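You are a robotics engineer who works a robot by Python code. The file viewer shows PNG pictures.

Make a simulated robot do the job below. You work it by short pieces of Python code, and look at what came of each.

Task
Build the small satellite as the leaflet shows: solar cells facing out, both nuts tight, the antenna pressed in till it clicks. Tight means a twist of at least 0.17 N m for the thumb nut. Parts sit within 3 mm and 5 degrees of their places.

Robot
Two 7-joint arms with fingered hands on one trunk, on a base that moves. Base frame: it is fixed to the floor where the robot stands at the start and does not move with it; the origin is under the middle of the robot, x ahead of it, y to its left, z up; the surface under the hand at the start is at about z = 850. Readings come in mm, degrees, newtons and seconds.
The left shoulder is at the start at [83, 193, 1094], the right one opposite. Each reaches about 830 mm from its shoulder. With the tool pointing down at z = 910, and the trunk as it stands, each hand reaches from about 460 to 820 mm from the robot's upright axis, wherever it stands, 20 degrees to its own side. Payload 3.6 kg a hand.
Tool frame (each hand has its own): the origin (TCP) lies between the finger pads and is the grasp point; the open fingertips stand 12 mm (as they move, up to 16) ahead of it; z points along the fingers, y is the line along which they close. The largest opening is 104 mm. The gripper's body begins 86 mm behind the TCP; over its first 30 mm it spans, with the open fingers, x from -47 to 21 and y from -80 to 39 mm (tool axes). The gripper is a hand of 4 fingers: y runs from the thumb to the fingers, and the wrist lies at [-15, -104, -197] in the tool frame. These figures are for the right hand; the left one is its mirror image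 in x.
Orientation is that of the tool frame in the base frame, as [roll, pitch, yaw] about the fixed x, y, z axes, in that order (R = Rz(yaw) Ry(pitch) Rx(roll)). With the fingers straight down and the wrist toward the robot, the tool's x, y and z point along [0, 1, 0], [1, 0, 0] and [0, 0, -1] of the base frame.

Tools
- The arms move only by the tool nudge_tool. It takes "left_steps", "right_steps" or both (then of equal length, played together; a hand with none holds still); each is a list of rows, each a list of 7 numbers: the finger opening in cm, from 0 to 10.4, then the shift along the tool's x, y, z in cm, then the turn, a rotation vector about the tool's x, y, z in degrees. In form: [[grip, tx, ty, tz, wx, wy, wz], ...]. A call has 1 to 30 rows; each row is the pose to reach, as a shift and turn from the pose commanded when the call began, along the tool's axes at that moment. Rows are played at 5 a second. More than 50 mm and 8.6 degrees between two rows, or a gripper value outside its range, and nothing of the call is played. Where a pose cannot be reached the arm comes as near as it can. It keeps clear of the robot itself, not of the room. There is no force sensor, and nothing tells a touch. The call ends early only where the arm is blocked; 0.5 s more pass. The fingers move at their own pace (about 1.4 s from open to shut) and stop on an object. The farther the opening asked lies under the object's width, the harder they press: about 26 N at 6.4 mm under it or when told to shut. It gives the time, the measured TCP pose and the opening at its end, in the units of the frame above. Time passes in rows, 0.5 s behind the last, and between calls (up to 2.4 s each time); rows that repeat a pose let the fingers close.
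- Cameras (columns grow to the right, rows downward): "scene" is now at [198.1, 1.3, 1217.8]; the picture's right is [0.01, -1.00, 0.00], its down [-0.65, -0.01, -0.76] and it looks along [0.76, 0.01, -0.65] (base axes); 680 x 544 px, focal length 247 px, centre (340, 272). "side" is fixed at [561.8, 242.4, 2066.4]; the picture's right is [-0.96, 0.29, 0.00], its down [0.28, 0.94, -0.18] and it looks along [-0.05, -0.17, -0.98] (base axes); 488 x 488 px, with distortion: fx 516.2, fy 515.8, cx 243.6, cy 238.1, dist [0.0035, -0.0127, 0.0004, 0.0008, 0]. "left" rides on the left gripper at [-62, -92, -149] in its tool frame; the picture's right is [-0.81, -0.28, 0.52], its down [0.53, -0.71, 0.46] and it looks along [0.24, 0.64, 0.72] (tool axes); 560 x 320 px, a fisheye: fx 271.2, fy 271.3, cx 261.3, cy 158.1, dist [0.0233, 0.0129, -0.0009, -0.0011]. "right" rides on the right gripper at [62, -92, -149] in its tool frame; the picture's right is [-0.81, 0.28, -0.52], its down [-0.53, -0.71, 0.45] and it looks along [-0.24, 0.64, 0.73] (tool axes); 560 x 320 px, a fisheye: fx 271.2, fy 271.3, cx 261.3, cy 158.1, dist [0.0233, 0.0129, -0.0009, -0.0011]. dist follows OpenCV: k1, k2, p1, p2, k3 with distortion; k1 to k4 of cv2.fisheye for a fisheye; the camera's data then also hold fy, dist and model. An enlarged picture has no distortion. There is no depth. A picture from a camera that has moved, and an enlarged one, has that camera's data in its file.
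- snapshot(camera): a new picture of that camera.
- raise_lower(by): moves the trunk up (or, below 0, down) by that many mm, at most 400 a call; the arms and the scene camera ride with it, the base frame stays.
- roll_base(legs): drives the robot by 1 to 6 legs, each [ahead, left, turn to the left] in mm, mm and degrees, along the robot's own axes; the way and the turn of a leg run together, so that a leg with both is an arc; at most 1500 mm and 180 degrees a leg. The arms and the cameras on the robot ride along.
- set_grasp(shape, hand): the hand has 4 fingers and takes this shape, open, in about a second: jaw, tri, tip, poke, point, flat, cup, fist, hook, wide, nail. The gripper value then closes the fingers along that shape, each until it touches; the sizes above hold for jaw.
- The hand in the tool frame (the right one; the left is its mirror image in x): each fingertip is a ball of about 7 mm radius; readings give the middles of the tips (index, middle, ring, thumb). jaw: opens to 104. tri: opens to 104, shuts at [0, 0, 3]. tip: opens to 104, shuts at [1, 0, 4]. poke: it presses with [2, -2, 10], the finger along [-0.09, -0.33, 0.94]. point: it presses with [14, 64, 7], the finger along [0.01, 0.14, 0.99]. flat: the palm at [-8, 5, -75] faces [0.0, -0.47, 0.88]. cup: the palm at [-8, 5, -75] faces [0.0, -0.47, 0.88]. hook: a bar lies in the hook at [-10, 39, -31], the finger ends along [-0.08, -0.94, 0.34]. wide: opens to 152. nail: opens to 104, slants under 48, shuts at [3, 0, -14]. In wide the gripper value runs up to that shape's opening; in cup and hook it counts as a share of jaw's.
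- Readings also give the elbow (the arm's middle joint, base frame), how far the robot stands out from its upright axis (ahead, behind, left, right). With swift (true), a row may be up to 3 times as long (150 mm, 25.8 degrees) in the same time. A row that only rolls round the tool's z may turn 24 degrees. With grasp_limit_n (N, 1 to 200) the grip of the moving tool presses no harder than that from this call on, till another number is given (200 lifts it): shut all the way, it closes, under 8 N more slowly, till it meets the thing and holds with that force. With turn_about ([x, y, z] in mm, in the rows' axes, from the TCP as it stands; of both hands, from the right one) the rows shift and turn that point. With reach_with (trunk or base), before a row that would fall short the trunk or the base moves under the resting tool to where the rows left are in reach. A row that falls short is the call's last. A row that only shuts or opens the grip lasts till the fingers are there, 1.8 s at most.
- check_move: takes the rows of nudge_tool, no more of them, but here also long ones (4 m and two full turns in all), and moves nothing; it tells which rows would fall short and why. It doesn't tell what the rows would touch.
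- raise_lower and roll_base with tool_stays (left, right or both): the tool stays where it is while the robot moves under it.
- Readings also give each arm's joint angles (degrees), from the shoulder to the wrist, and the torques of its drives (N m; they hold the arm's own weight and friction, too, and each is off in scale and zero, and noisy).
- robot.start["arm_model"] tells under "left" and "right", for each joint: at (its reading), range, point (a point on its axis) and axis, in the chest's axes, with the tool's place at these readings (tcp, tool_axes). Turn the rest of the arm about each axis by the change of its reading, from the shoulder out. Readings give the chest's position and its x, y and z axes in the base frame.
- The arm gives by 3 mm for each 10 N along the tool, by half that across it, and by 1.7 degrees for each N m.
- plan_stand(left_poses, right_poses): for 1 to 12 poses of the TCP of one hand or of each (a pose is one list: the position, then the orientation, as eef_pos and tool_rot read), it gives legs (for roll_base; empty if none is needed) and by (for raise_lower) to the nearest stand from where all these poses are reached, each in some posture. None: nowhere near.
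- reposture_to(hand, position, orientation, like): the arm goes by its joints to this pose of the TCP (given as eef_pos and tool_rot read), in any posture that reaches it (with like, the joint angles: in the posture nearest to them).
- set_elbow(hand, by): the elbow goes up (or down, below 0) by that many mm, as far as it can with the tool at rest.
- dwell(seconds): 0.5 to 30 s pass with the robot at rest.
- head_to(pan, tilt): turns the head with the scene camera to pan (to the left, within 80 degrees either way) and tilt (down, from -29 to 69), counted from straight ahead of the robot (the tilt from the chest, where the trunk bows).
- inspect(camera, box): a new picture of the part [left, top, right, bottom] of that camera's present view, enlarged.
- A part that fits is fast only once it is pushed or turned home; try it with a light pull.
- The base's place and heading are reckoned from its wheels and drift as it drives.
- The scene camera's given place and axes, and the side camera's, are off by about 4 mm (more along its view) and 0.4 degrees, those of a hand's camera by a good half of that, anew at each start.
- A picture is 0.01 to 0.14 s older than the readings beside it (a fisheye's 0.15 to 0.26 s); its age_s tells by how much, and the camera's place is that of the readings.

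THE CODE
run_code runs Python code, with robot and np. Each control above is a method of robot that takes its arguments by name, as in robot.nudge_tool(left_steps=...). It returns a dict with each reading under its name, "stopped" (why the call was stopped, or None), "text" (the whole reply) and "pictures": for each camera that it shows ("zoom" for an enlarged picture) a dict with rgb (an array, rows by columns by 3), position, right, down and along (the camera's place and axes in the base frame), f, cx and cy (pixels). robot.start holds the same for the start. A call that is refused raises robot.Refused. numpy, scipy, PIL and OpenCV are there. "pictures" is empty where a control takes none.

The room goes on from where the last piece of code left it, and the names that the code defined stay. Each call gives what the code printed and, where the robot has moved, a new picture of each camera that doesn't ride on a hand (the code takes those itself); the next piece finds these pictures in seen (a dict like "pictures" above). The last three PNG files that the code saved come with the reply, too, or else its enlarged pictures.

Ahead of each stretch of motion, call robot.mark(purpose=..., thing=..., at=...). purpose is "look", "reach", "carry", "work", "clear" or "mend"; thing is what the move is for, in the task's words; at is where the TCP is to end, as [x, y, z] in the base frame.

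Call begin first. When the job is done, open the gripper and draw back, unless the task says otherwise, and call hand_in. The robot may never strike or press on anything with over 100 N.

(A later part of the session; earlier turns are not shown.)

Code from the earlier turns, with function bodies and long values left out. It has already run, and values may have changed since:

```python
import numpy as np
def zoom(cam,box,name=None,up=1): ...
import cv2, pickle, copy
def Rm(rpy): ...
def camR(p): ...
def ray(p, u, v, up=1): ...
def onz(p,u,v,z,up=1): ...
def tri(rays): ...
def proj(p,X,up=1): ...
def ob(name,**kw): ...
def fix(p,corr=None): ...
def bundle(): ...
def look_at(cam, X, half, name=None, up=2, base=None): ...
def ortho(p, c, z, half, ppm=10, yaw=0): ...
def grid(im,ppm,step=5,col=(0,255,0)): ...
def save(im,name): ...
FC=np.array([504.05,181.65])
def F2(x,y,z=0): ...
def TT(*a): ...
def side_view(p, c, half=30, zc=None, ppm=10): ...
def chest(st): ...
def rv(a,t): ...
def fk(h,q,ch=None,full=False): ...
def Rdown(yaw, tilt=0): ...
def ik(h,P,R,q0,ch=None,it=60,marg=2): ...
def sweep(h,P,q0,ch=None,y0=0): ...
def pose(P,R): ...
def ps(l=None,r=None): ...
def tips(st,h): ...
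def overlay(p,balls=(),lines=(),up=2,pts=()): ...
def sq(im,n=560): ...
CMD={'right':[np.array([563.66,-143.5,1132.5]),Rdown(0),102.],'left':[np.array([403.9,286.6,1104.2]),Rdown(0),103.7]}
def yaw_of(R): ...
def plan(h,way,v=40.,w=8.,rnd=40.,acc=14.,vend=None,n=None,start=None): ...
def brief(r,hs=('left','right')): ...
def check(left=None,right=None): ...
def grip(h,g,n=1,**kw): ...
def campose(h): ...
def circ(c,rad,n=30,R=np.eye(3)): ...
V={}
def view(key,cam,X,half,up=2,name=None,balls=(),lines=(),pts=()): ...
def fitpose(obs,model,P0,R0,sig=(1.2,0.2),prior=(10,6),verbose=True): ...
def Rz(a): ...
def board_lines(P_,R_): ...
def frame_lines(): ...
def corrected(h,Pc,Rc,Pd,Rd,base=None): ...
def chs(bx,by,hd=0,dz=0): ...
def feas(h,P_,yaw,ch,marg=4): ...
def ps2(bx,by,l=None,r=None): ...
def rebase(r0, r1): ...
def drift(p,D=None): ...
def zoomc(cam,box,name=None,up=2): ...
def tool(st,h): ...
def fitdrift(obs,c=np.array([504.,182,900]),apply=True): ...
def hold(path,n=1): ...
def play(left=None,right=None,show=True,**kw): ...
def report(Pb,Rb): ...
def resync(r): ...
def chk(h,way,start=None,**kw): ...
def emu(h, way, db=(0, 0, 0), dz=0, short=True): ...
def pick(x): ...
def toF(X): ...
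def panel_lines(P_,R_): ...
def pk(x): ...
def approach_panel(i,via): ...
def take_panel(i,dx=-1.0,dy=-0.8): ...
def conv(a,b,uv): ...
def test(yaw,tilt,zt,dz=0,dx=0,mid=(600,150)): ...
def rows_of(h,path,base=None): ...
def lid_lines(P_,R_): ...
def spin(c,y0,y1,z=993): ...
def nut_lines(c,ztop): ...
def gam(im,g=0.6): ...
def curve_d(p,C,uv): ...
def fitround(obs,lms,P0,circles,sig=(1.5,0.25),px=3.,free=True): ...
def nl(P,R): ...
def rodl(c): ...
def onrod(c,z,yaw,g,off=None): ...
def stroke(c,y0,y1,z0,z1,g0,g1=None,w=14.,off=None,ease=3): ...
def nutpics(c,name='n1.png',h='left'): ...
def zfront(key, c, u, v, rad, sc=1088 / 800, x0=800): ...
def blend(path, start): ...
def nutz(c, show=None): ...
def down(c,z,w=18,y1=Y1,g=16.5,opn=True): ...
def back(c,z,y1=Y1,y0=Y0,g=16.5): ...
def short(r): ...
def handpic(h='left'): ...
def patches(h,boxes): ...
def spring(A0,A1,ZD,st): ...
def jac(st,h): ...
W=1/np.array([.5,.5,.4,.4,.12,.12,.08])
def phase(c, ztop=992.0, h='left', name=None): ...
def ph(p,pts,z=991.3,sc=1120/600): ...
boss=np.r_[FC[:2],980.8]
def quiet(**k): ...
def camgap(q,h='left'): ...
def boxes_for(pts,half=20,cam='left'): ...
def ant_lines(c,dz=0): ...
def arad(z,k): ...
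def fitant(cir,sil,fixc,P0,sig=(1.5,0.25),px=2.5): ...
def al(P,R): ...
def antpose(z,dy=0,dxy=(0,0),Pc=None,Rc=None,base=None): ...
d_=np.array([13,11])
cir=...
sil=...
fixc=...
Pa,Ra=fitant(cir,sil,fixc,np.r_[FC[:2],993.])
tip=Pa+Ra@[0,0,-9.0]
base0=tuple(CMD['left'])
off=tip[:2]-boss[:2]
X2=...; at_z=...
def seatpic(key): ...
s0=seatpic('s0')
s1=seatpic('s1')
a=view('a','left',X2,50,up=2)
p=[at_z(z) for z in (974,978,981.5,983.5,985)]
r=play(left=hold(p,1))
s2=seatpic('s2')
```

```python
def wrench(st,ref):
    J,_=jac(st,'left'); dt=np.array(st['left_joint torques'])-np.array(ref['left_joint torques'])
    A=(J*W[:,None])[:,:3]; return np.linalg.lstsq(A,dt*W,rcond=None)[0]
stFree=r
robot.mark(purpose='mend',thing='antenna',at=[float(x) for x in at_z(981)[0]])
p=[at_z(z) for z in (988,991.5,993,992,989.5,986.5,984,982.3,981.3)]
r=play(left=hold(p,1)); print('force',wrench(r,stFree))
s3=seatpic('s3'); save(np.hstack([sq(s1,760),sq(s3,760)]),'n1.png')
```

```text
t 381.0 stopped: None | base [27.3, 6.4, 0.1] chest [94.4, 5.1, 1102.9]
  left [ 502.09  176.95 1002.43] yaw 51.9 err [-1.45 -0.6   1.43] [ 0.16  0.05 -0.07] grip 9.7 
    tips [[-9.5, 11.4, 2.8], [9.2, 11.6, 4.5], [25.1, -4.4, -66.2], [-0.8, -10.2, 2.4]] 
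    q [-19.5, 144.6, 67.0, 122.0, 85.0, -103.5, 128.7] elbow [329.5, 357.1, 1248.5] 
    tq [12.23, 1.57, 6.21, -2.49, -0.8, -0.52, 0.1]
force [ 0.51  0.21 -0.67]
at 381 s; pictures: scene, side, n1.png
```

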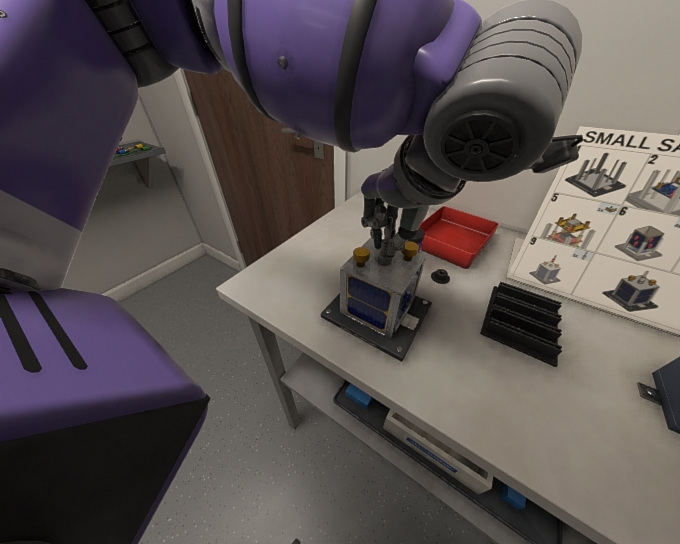

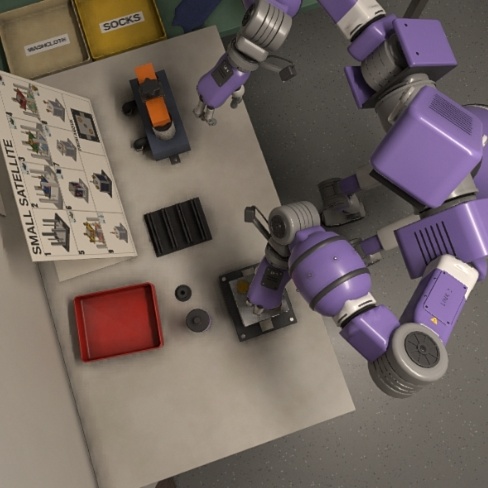

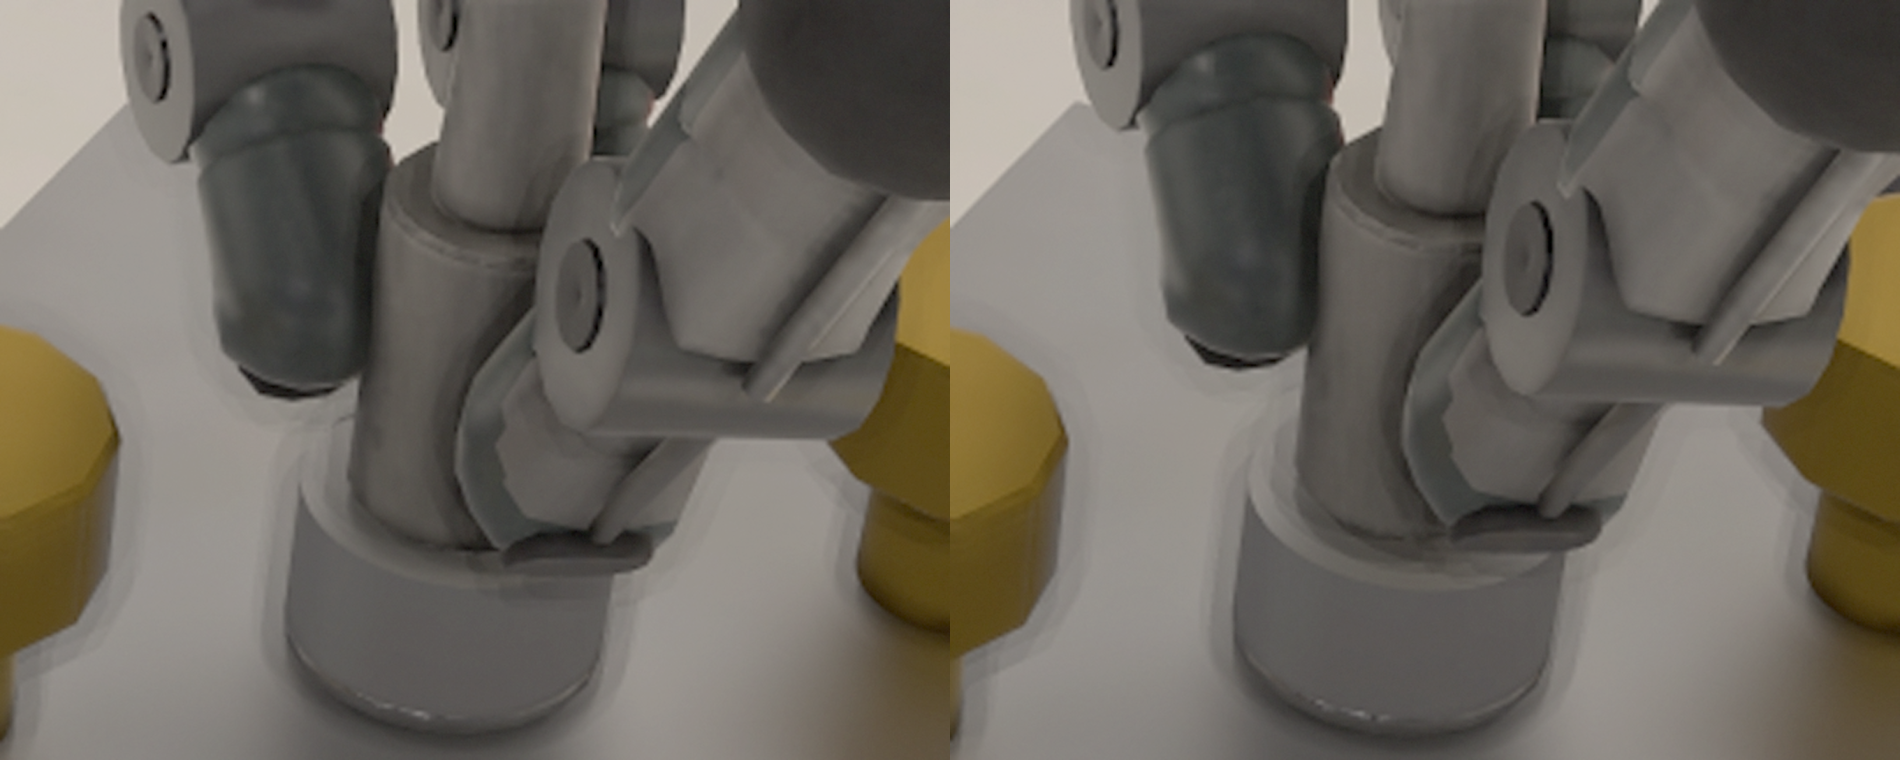

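```python
robot.mark(purpose='work',thing='antenna',at=[float(x) for x in at_z(981)[0]])
r=play(left=[at_z(980.2),at_z(979.4)]); print('force',wrench(r,stFree)); s4=seatpic('s4')
r=play(left=[at_z(z) for z in (977,974,971,968.5,966.5,965.5)]); print('force',wrench(r,stFree)); s5=seatpic('s5')
save(np.hstack([sq(s4,760),sq(s5,760)]),'n1.png')
```

```text
t 381.8 stopped: None | base [27.3, 6.3, 0.1] chest [94.7, 4.8, 1102.9]
  left [ 503.09  176.95 1000.43] yaw 51.8 err [-0.45 -0.6   1.33] [ 0.1  -0.03 -0.17] grip 10.6 
    tips [[-7.4, 10.4, 3.1], [8.9, 10.9, 4.3], [25.1, -4.4, -66.2], [-0.8, -10.2, 2.4]] 
    q [-19.6, 144.5, 66.9, 122.2, 84.7, -103.4, 128.9] elbow [330.8, 357.6, 1248.3] 
    tq [10.76, 1.77, 5.13, -1.65, -0.17, -0.97, 0.03]
force [-1.83  2.24 -2.95]
t 383.2 stopped: None | base [27.3, 6.4, 0.1] chest [91.5, 4.4, 1105.9]
  left [502.79 175.45 998.03] yaw 52.2 err [-0.75 -2.1  12.83] [ 0.28 -0.93  0.22] grip 11.4 
    tips [[-9.3, 11.0, 2.4], [9.0, 12.3, 3.6], [25.1, -4.4, -66.2], [-1.3, -8.9, 1.7]] 
    q [-21.3, 144.4, 67.7, 122.7, 83.2, -104.2, 130.0] elbow [333.0, 355.5, 1242.1] 
    tq [2.4, 1.8, -1.48, 1.23, 2.79, 1.62, -0.1]
force [ -2.75  -0.58 -28.78]
at 383 s; pictures: scene, side, n1.png
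```

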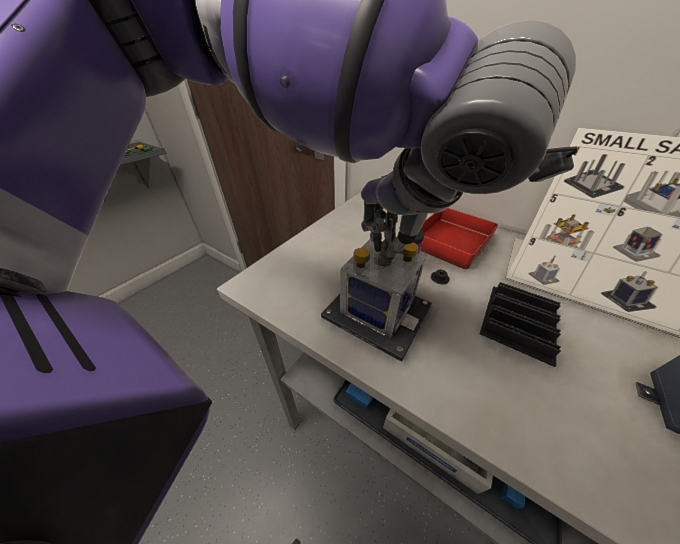

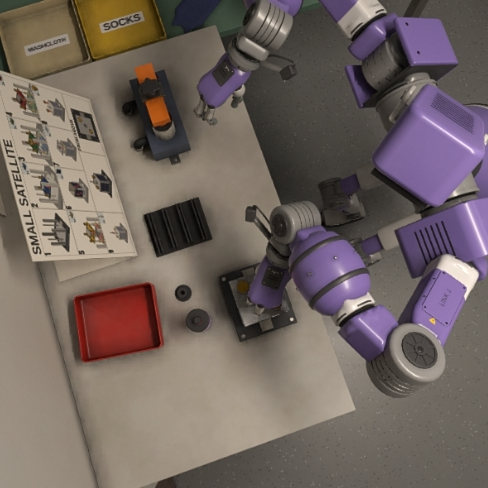

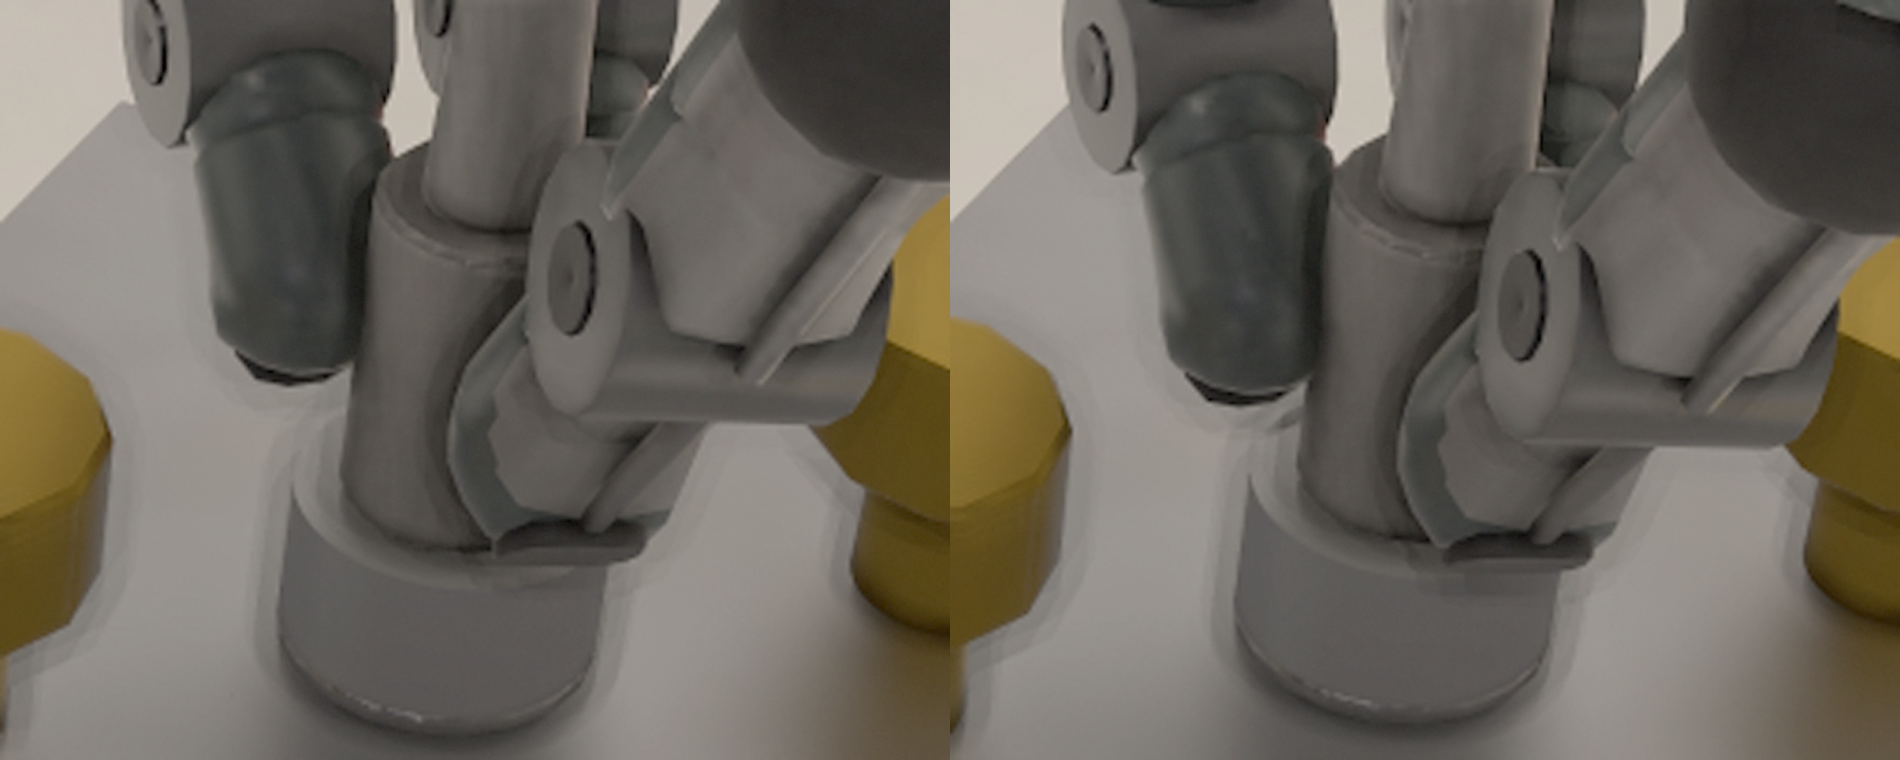

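```python
r=play(left=hold([at_z(z) for z in (968.5,973,977,979.5,981,982)],1)); print('force',wrench(r,stFree)); s6=seatpic('s6')
save(np.hstack([sq(s5,760),sq(s6,760)]),'n1.png')
```

```text
t 384.7 stopped: None | base [27.3, 6.4, 0.1] chest [94.3, 6.4, 1106.4]
  left [ 502.59  177.55 1000.13] yaw 51.9 err [-0.95 -0.   -1.57] [ 0.02  0.03 -0.06] grip 10.1 
    tips [[-9.3, 11.0, 2.4], [8.9, 11.0, 3.6], [25.1, -4.4, -66.2], [-0.8, -9.5, 2.0]] 
    q [-20.6, 144.4, 67.7, 122.1, 84.4, -104.0, 128.8] elbow [330.1, 352.9, 1246.6] 
    tq [13.6, 1.21, 7.12, -2.59, -1.33, -1.39, 0.08]
force [0.12 2.38 4.27]
at 385 s; pictures: scene, side, n1.png
```

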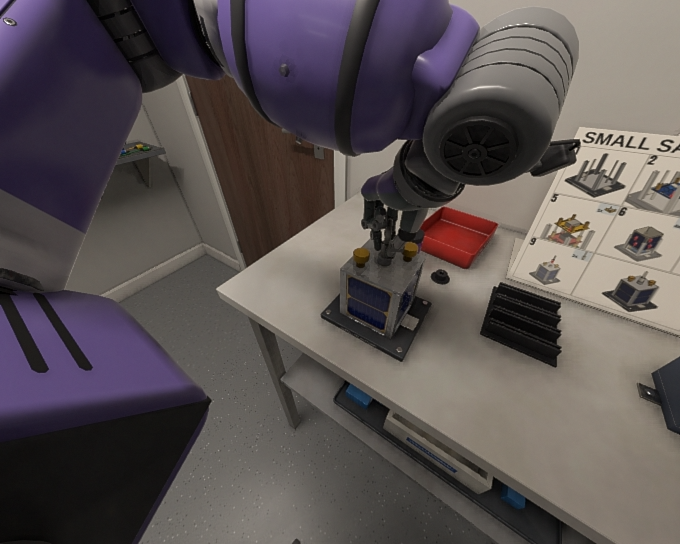

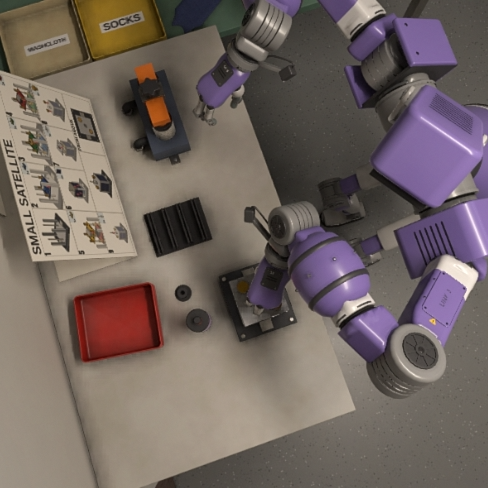

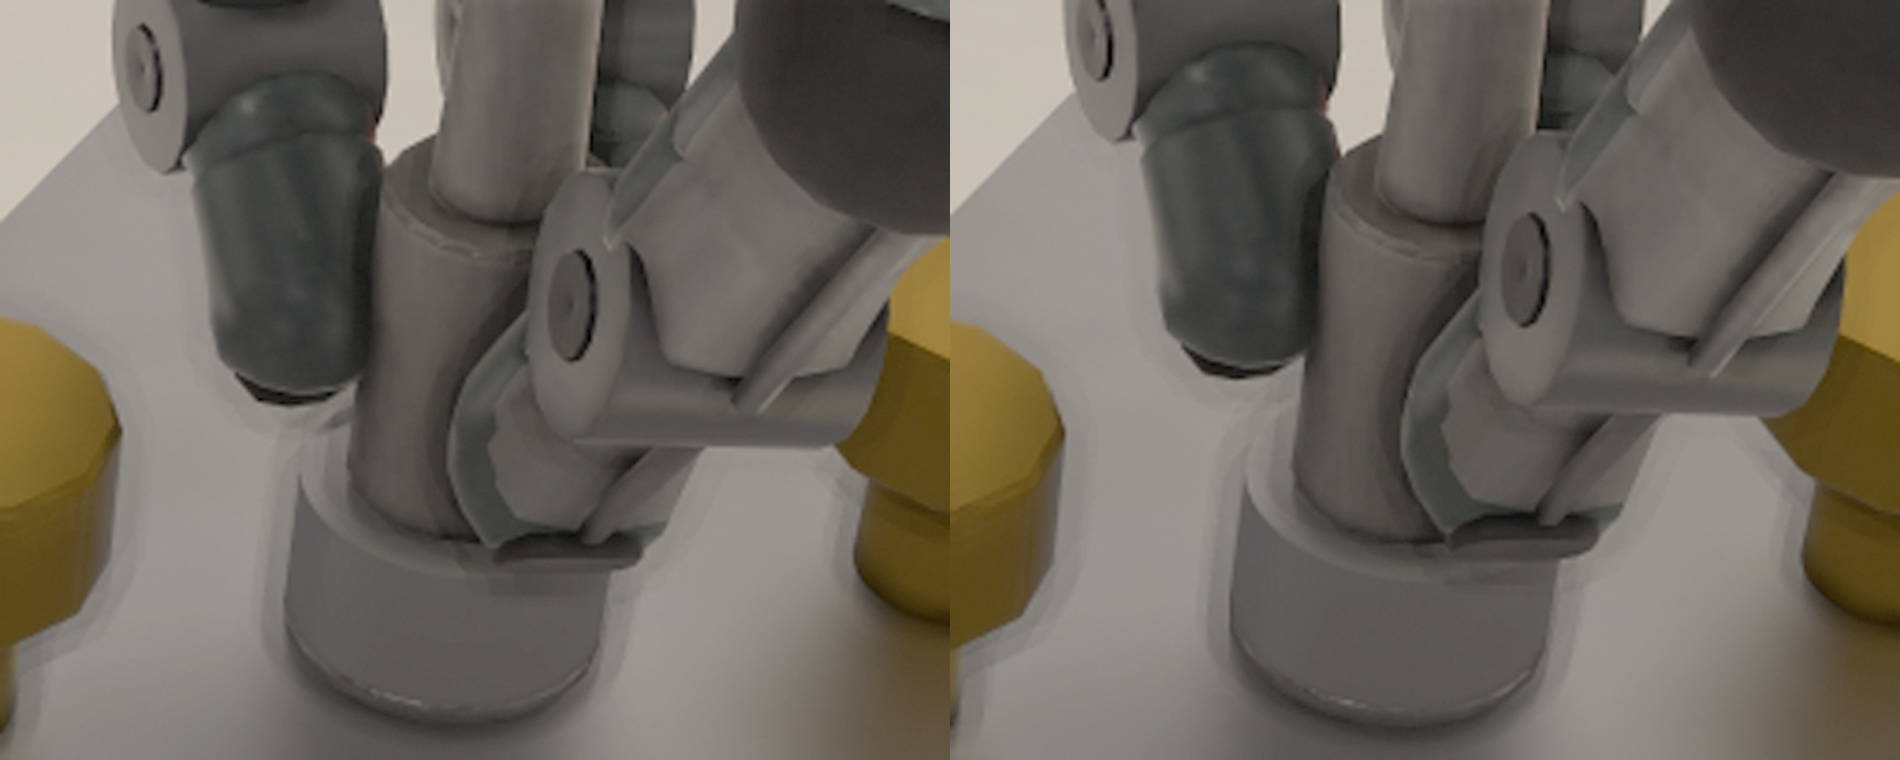

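```python
P,R,g=at_z(982.2)
r=play(left=[(P+[0,-0.6,0],R,g),(P+[0,-1.1,0],R,g)]); print('force',wrench(r,stFree)); s7=seatpic('s7')
save(np.hstack([sq(s6,760),sq(s7,760)]),'n1.png')
```

```text
t 385.6 stopped: None | base [27.3, 6.4, 0.1] chest [94.1, 6.4, 1106.4]
  left [ 502.79  177.15 1000.43] yaw 51.9 err [-0.75  0.7  -1.47] [ 0.02  0.03 -0.06] grip 9.3 
    tips [[-9.2, 11.3, 4.2], [10.3, 10.6, 3.3], [25.1, -4.4, -66.2], [-0.5, -9.7, 2.0]] 
    q [-20.6, 144.5, 67.7, 122.1, 84.4, -104.0, 128.8] elbow [335.6, 356.8, 1245.8] 
    tq [14.41, 1.09, 7.22, -3.33, -1.7, -1.29, 0.08]
force [1.71 2.26 5.08]
at 386 s; pictures: scene, side, n1.png
```

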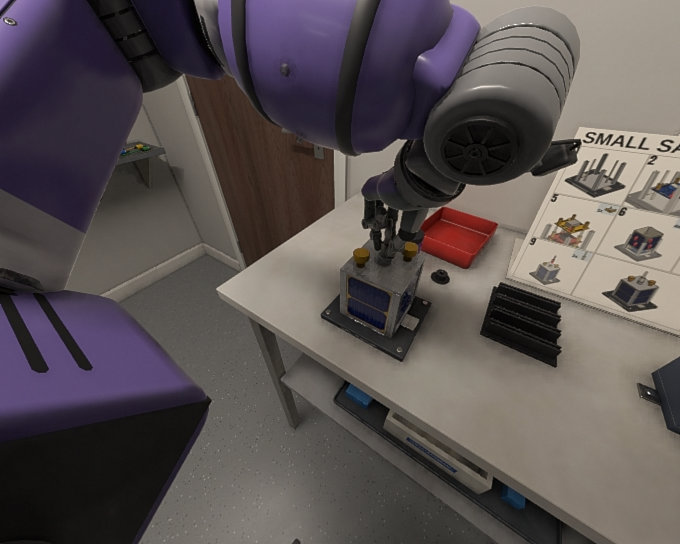

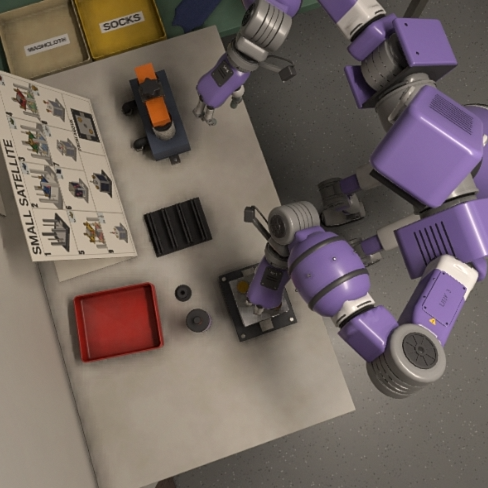

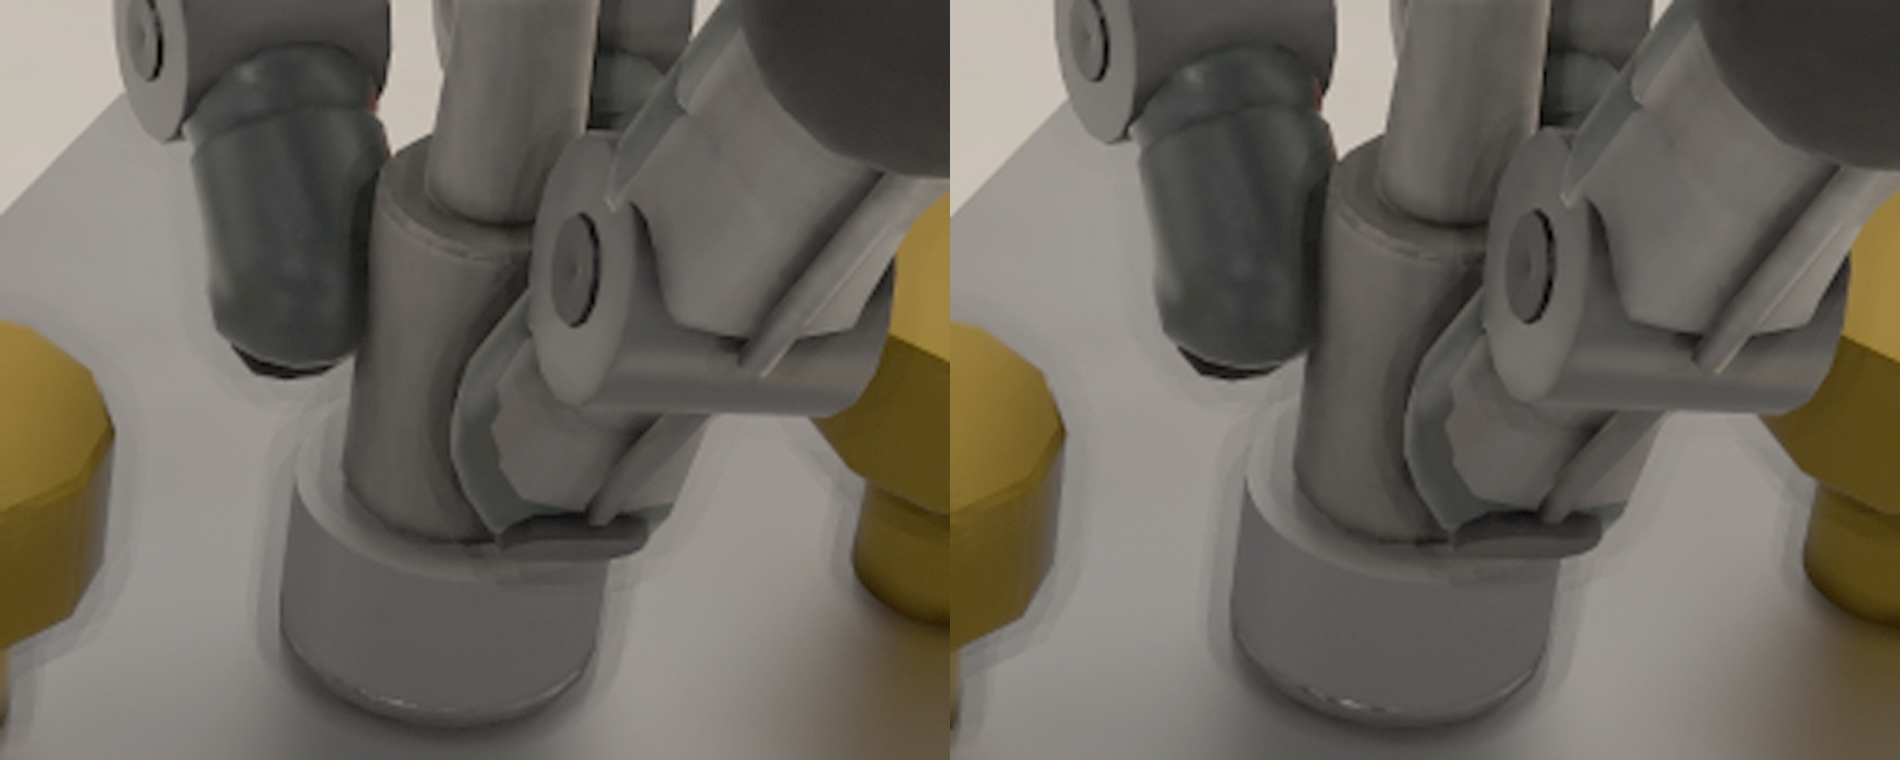

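```python
P,R,g=at_z(980.3); P=P+[0,-0.7,0]
E=np.array([470,335,1085.])
robot.mark(purpose='clear',thing='antenna',at=[float(x) for x in E])
r=play(left=[(P,R,g),(P,R,34)],show=False); short(r)
if r['left_grip_width']<28: r=play(left=[(P,R,34)],show=False); short(r)
p=plan('left',[(P+[0,0,92],R,40),(E+[8,-40,10],Rdown(20),44),(E,Rdown(10),46)],v=32,w=6,rnd=24,acc=8)
t_=quiet(left=p); print(len(p),t_, [(round(float(np.linalg.norm(q[0][:2]-P[:2])),1),round(float(q[0][2]))) for q in p[:9]])
if t_.startswith('every'):
    r=play(left=p)
    b=view('b','scene',[FC[0],FC[1],945],75,up=2); save(gam(b,.85),'n1.png')
    c=view('c','side',[FC[0],FC[1],945],55,up=2); save(gam(c,.85),'n2.png')
```

```text
t 387.2 None err [-0.55  0.4   0.63] yaw 51.9 grip 34.2 [[-9.0, 23.9, 4.3], [8.4, 24.3, 4.0], [25.0, -7.3, -55.9], [0.0, -25.4, 2.0]] q [-20.6, 144.4, 67.6, 122.1, 84.4, -104.0, 128.8]
16 every row is in reach [(0.0, 1005), (0.0, 1018), (0.0, 1038), (0.0, 1065), (4.3, 1087), (18.9, 1092), (36.2, 1093), (53.5, 1093), (70.8, 1094)]
t 390.8 stopped: None | base [27.3, 6.4, 0.1] chest [93.8, 6.6, 1105.9]
  left [ 469.81  334.86 1084.63] yaw 10.2 err [-0.19 -0.14 -0.37] [-0.16 -0.23  0.19] grip 44.9 
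    tips [[-9.3, 30.0, 4.3], [8.3, 29.5, 4.9], [25.0, -7.3, -55.9], [0.5, -31.1, 2.8]] 
    q [-1.1, 99.8, 68.8, 122.3, 87.1, -90.2, 49.6] elbow [166.0, 498.7, 1157.0] 
    tq [7.11, 8.42, 6.78, -1.97, -0.58, 0.62, 0.03]
at 391 s; pictures: scene, side, n1.png, n2.png
```

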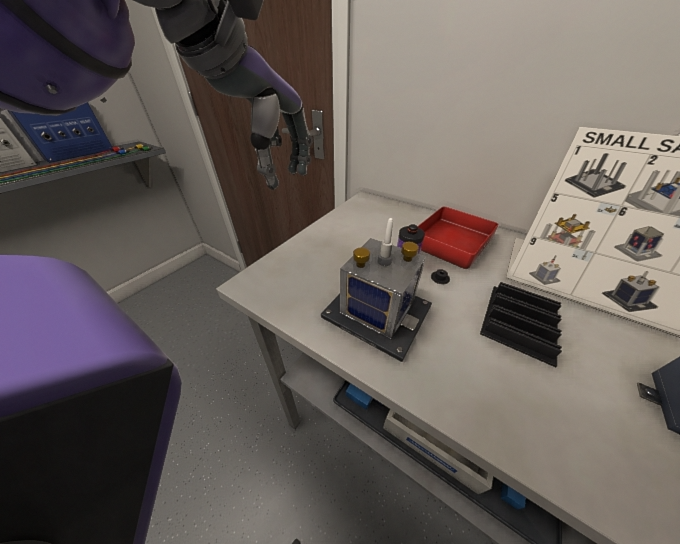

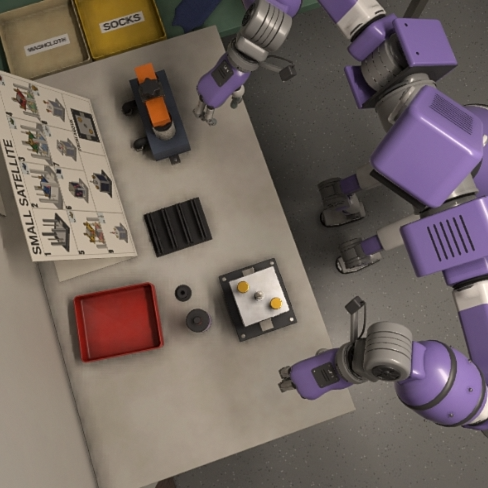

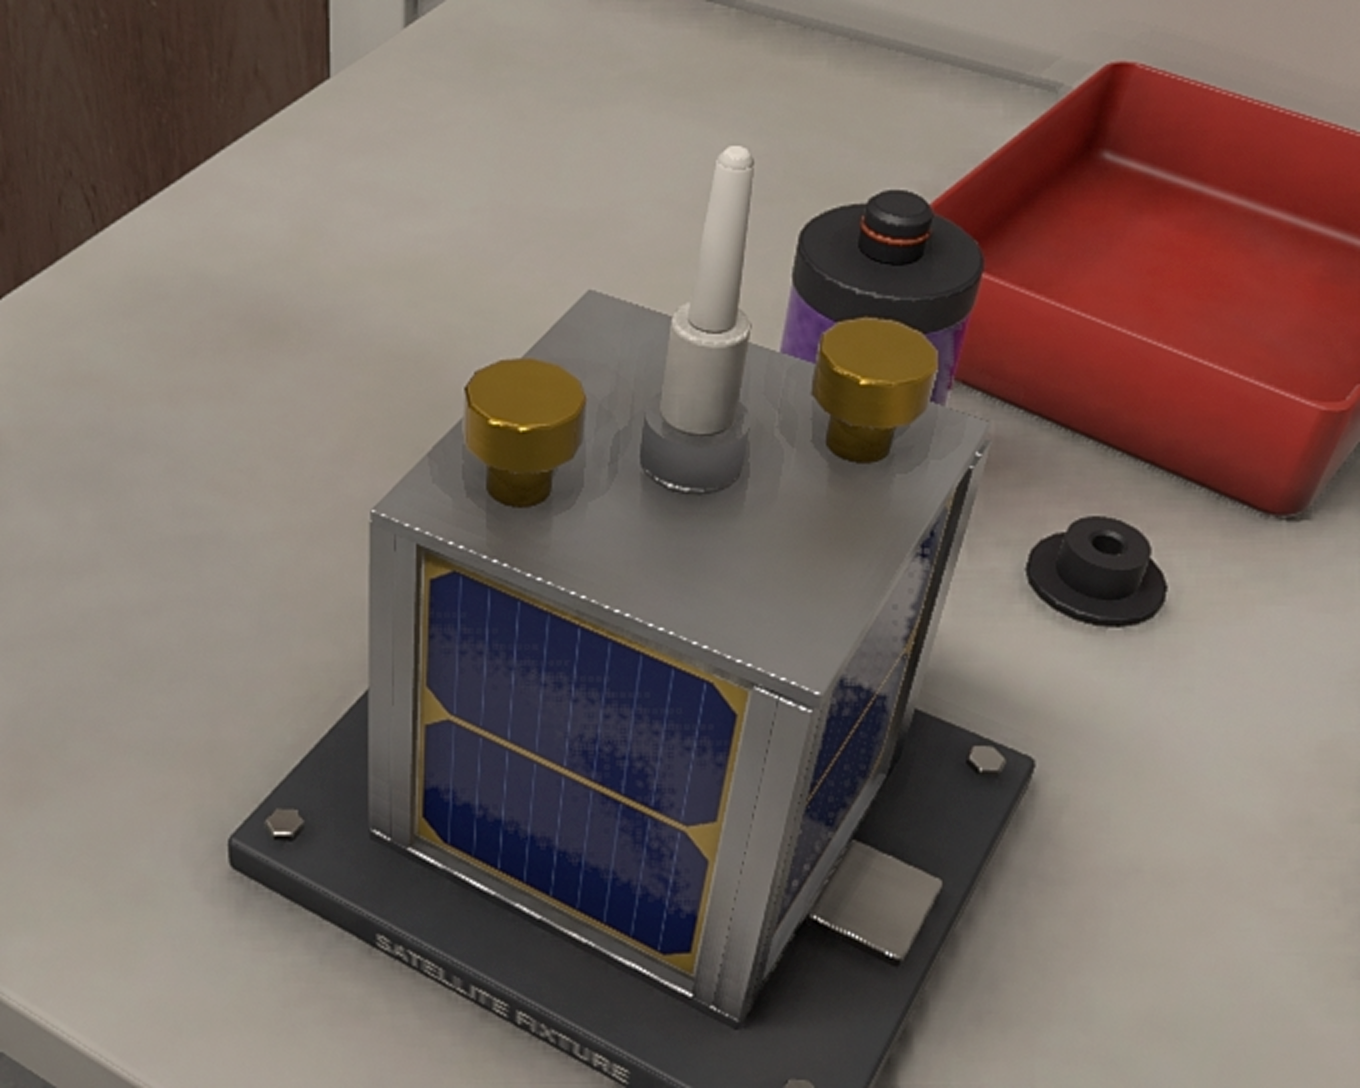

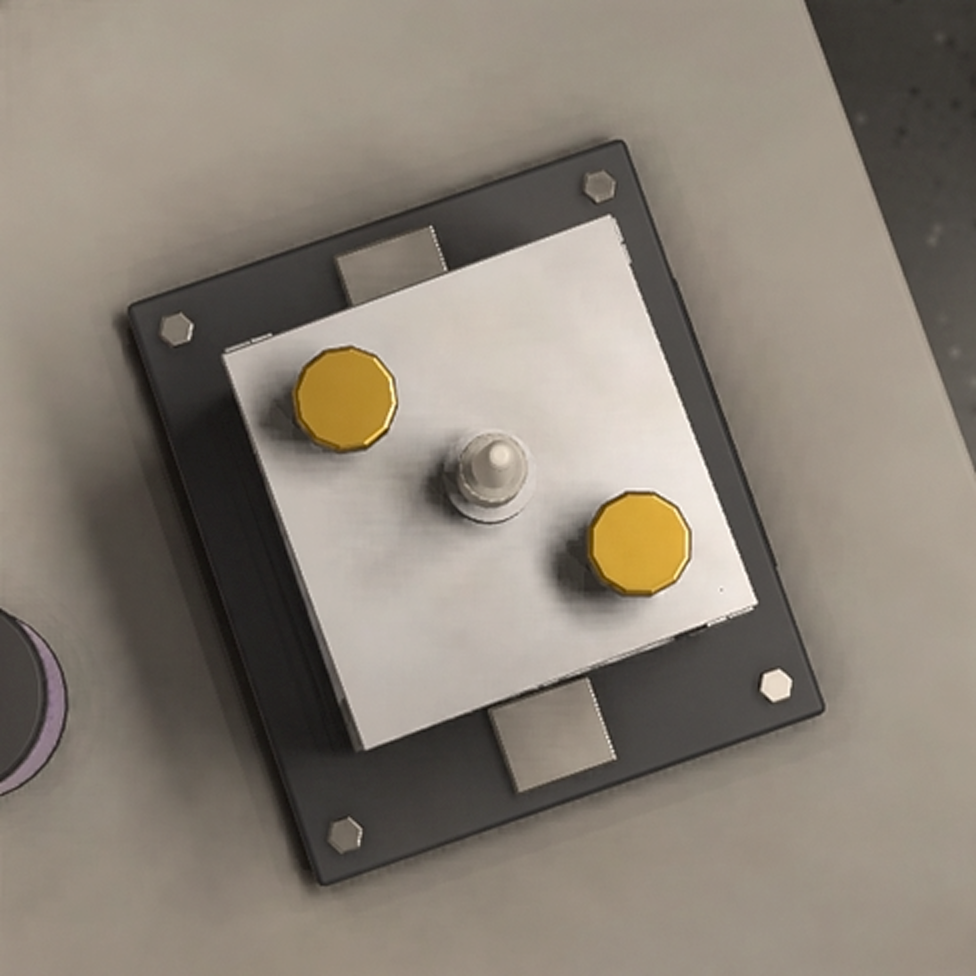

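```python
Xt,e=tri([ray(V['b'],735,163,2),ray(V['c'],499,455,2)]); Xb,e2=tri([ray(V['b'],697,427,2),ray(V['c'],490,473,2)])
print('tip ball',Xt,e,'socket',Xb,e2,'lean deg',np.degrees(np.arctan2(np.linalg.norm((Xt-Xb)[:2]),(Xt-Xb)[2])))
for nme,ub,uc in (('NL',(525,391),(640,543)),('FR',(877,349),(346,398))): print(nme,tri([ray(V['b'],*ub,2),ray(V['c'],*uc,2)]))
ims=[]
for cam in ('left','right'):
    s=robot.snapshot(camera=cam)['pictures'][cam]; ims.append(cv2.resize(gam(s['rgb'],.8),None,fx=2,fy=2,interpolation=cv2.INTER_CUBIC))
save(np.vstack(ims),'n1.png')
z=zoom('scene',[500,120,680,340],None,2); save(z['rgb'],'n2.png')
```

```text
tip ball [ 504.06  181.74 1041.37] [0.27, 0.27] socket [503.78 181.51 978.99] [0.13, 0.13] lean deg 0.33110490144646604
NL (array([475.83, 207.91, 993.77]), [0.06, 0.06])
FR (array([531.81, 155.88, 993.53]), [0.25, 0.25])
at 391 s; pictures: n1.png, n2.png
```

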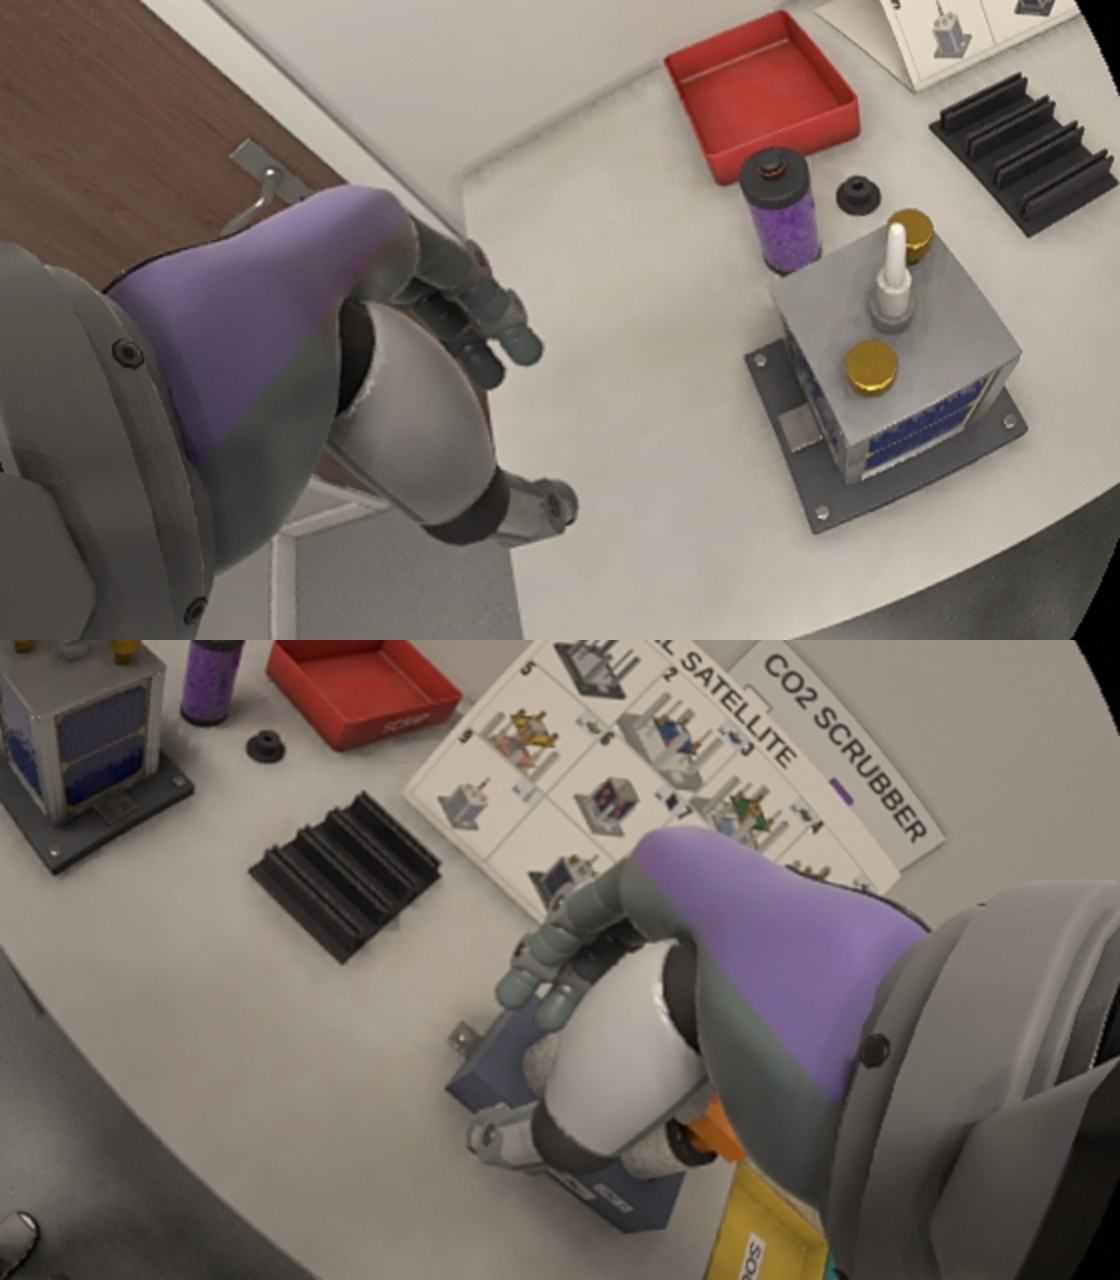

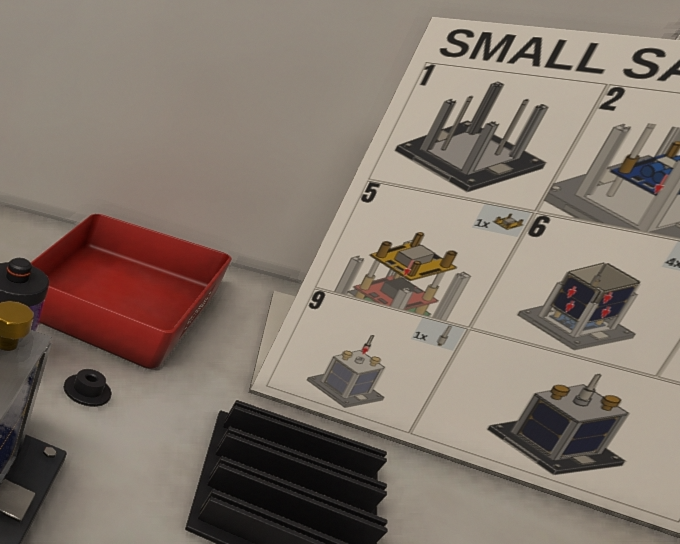

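Request:
hand_in()

```text
Handed in.
```

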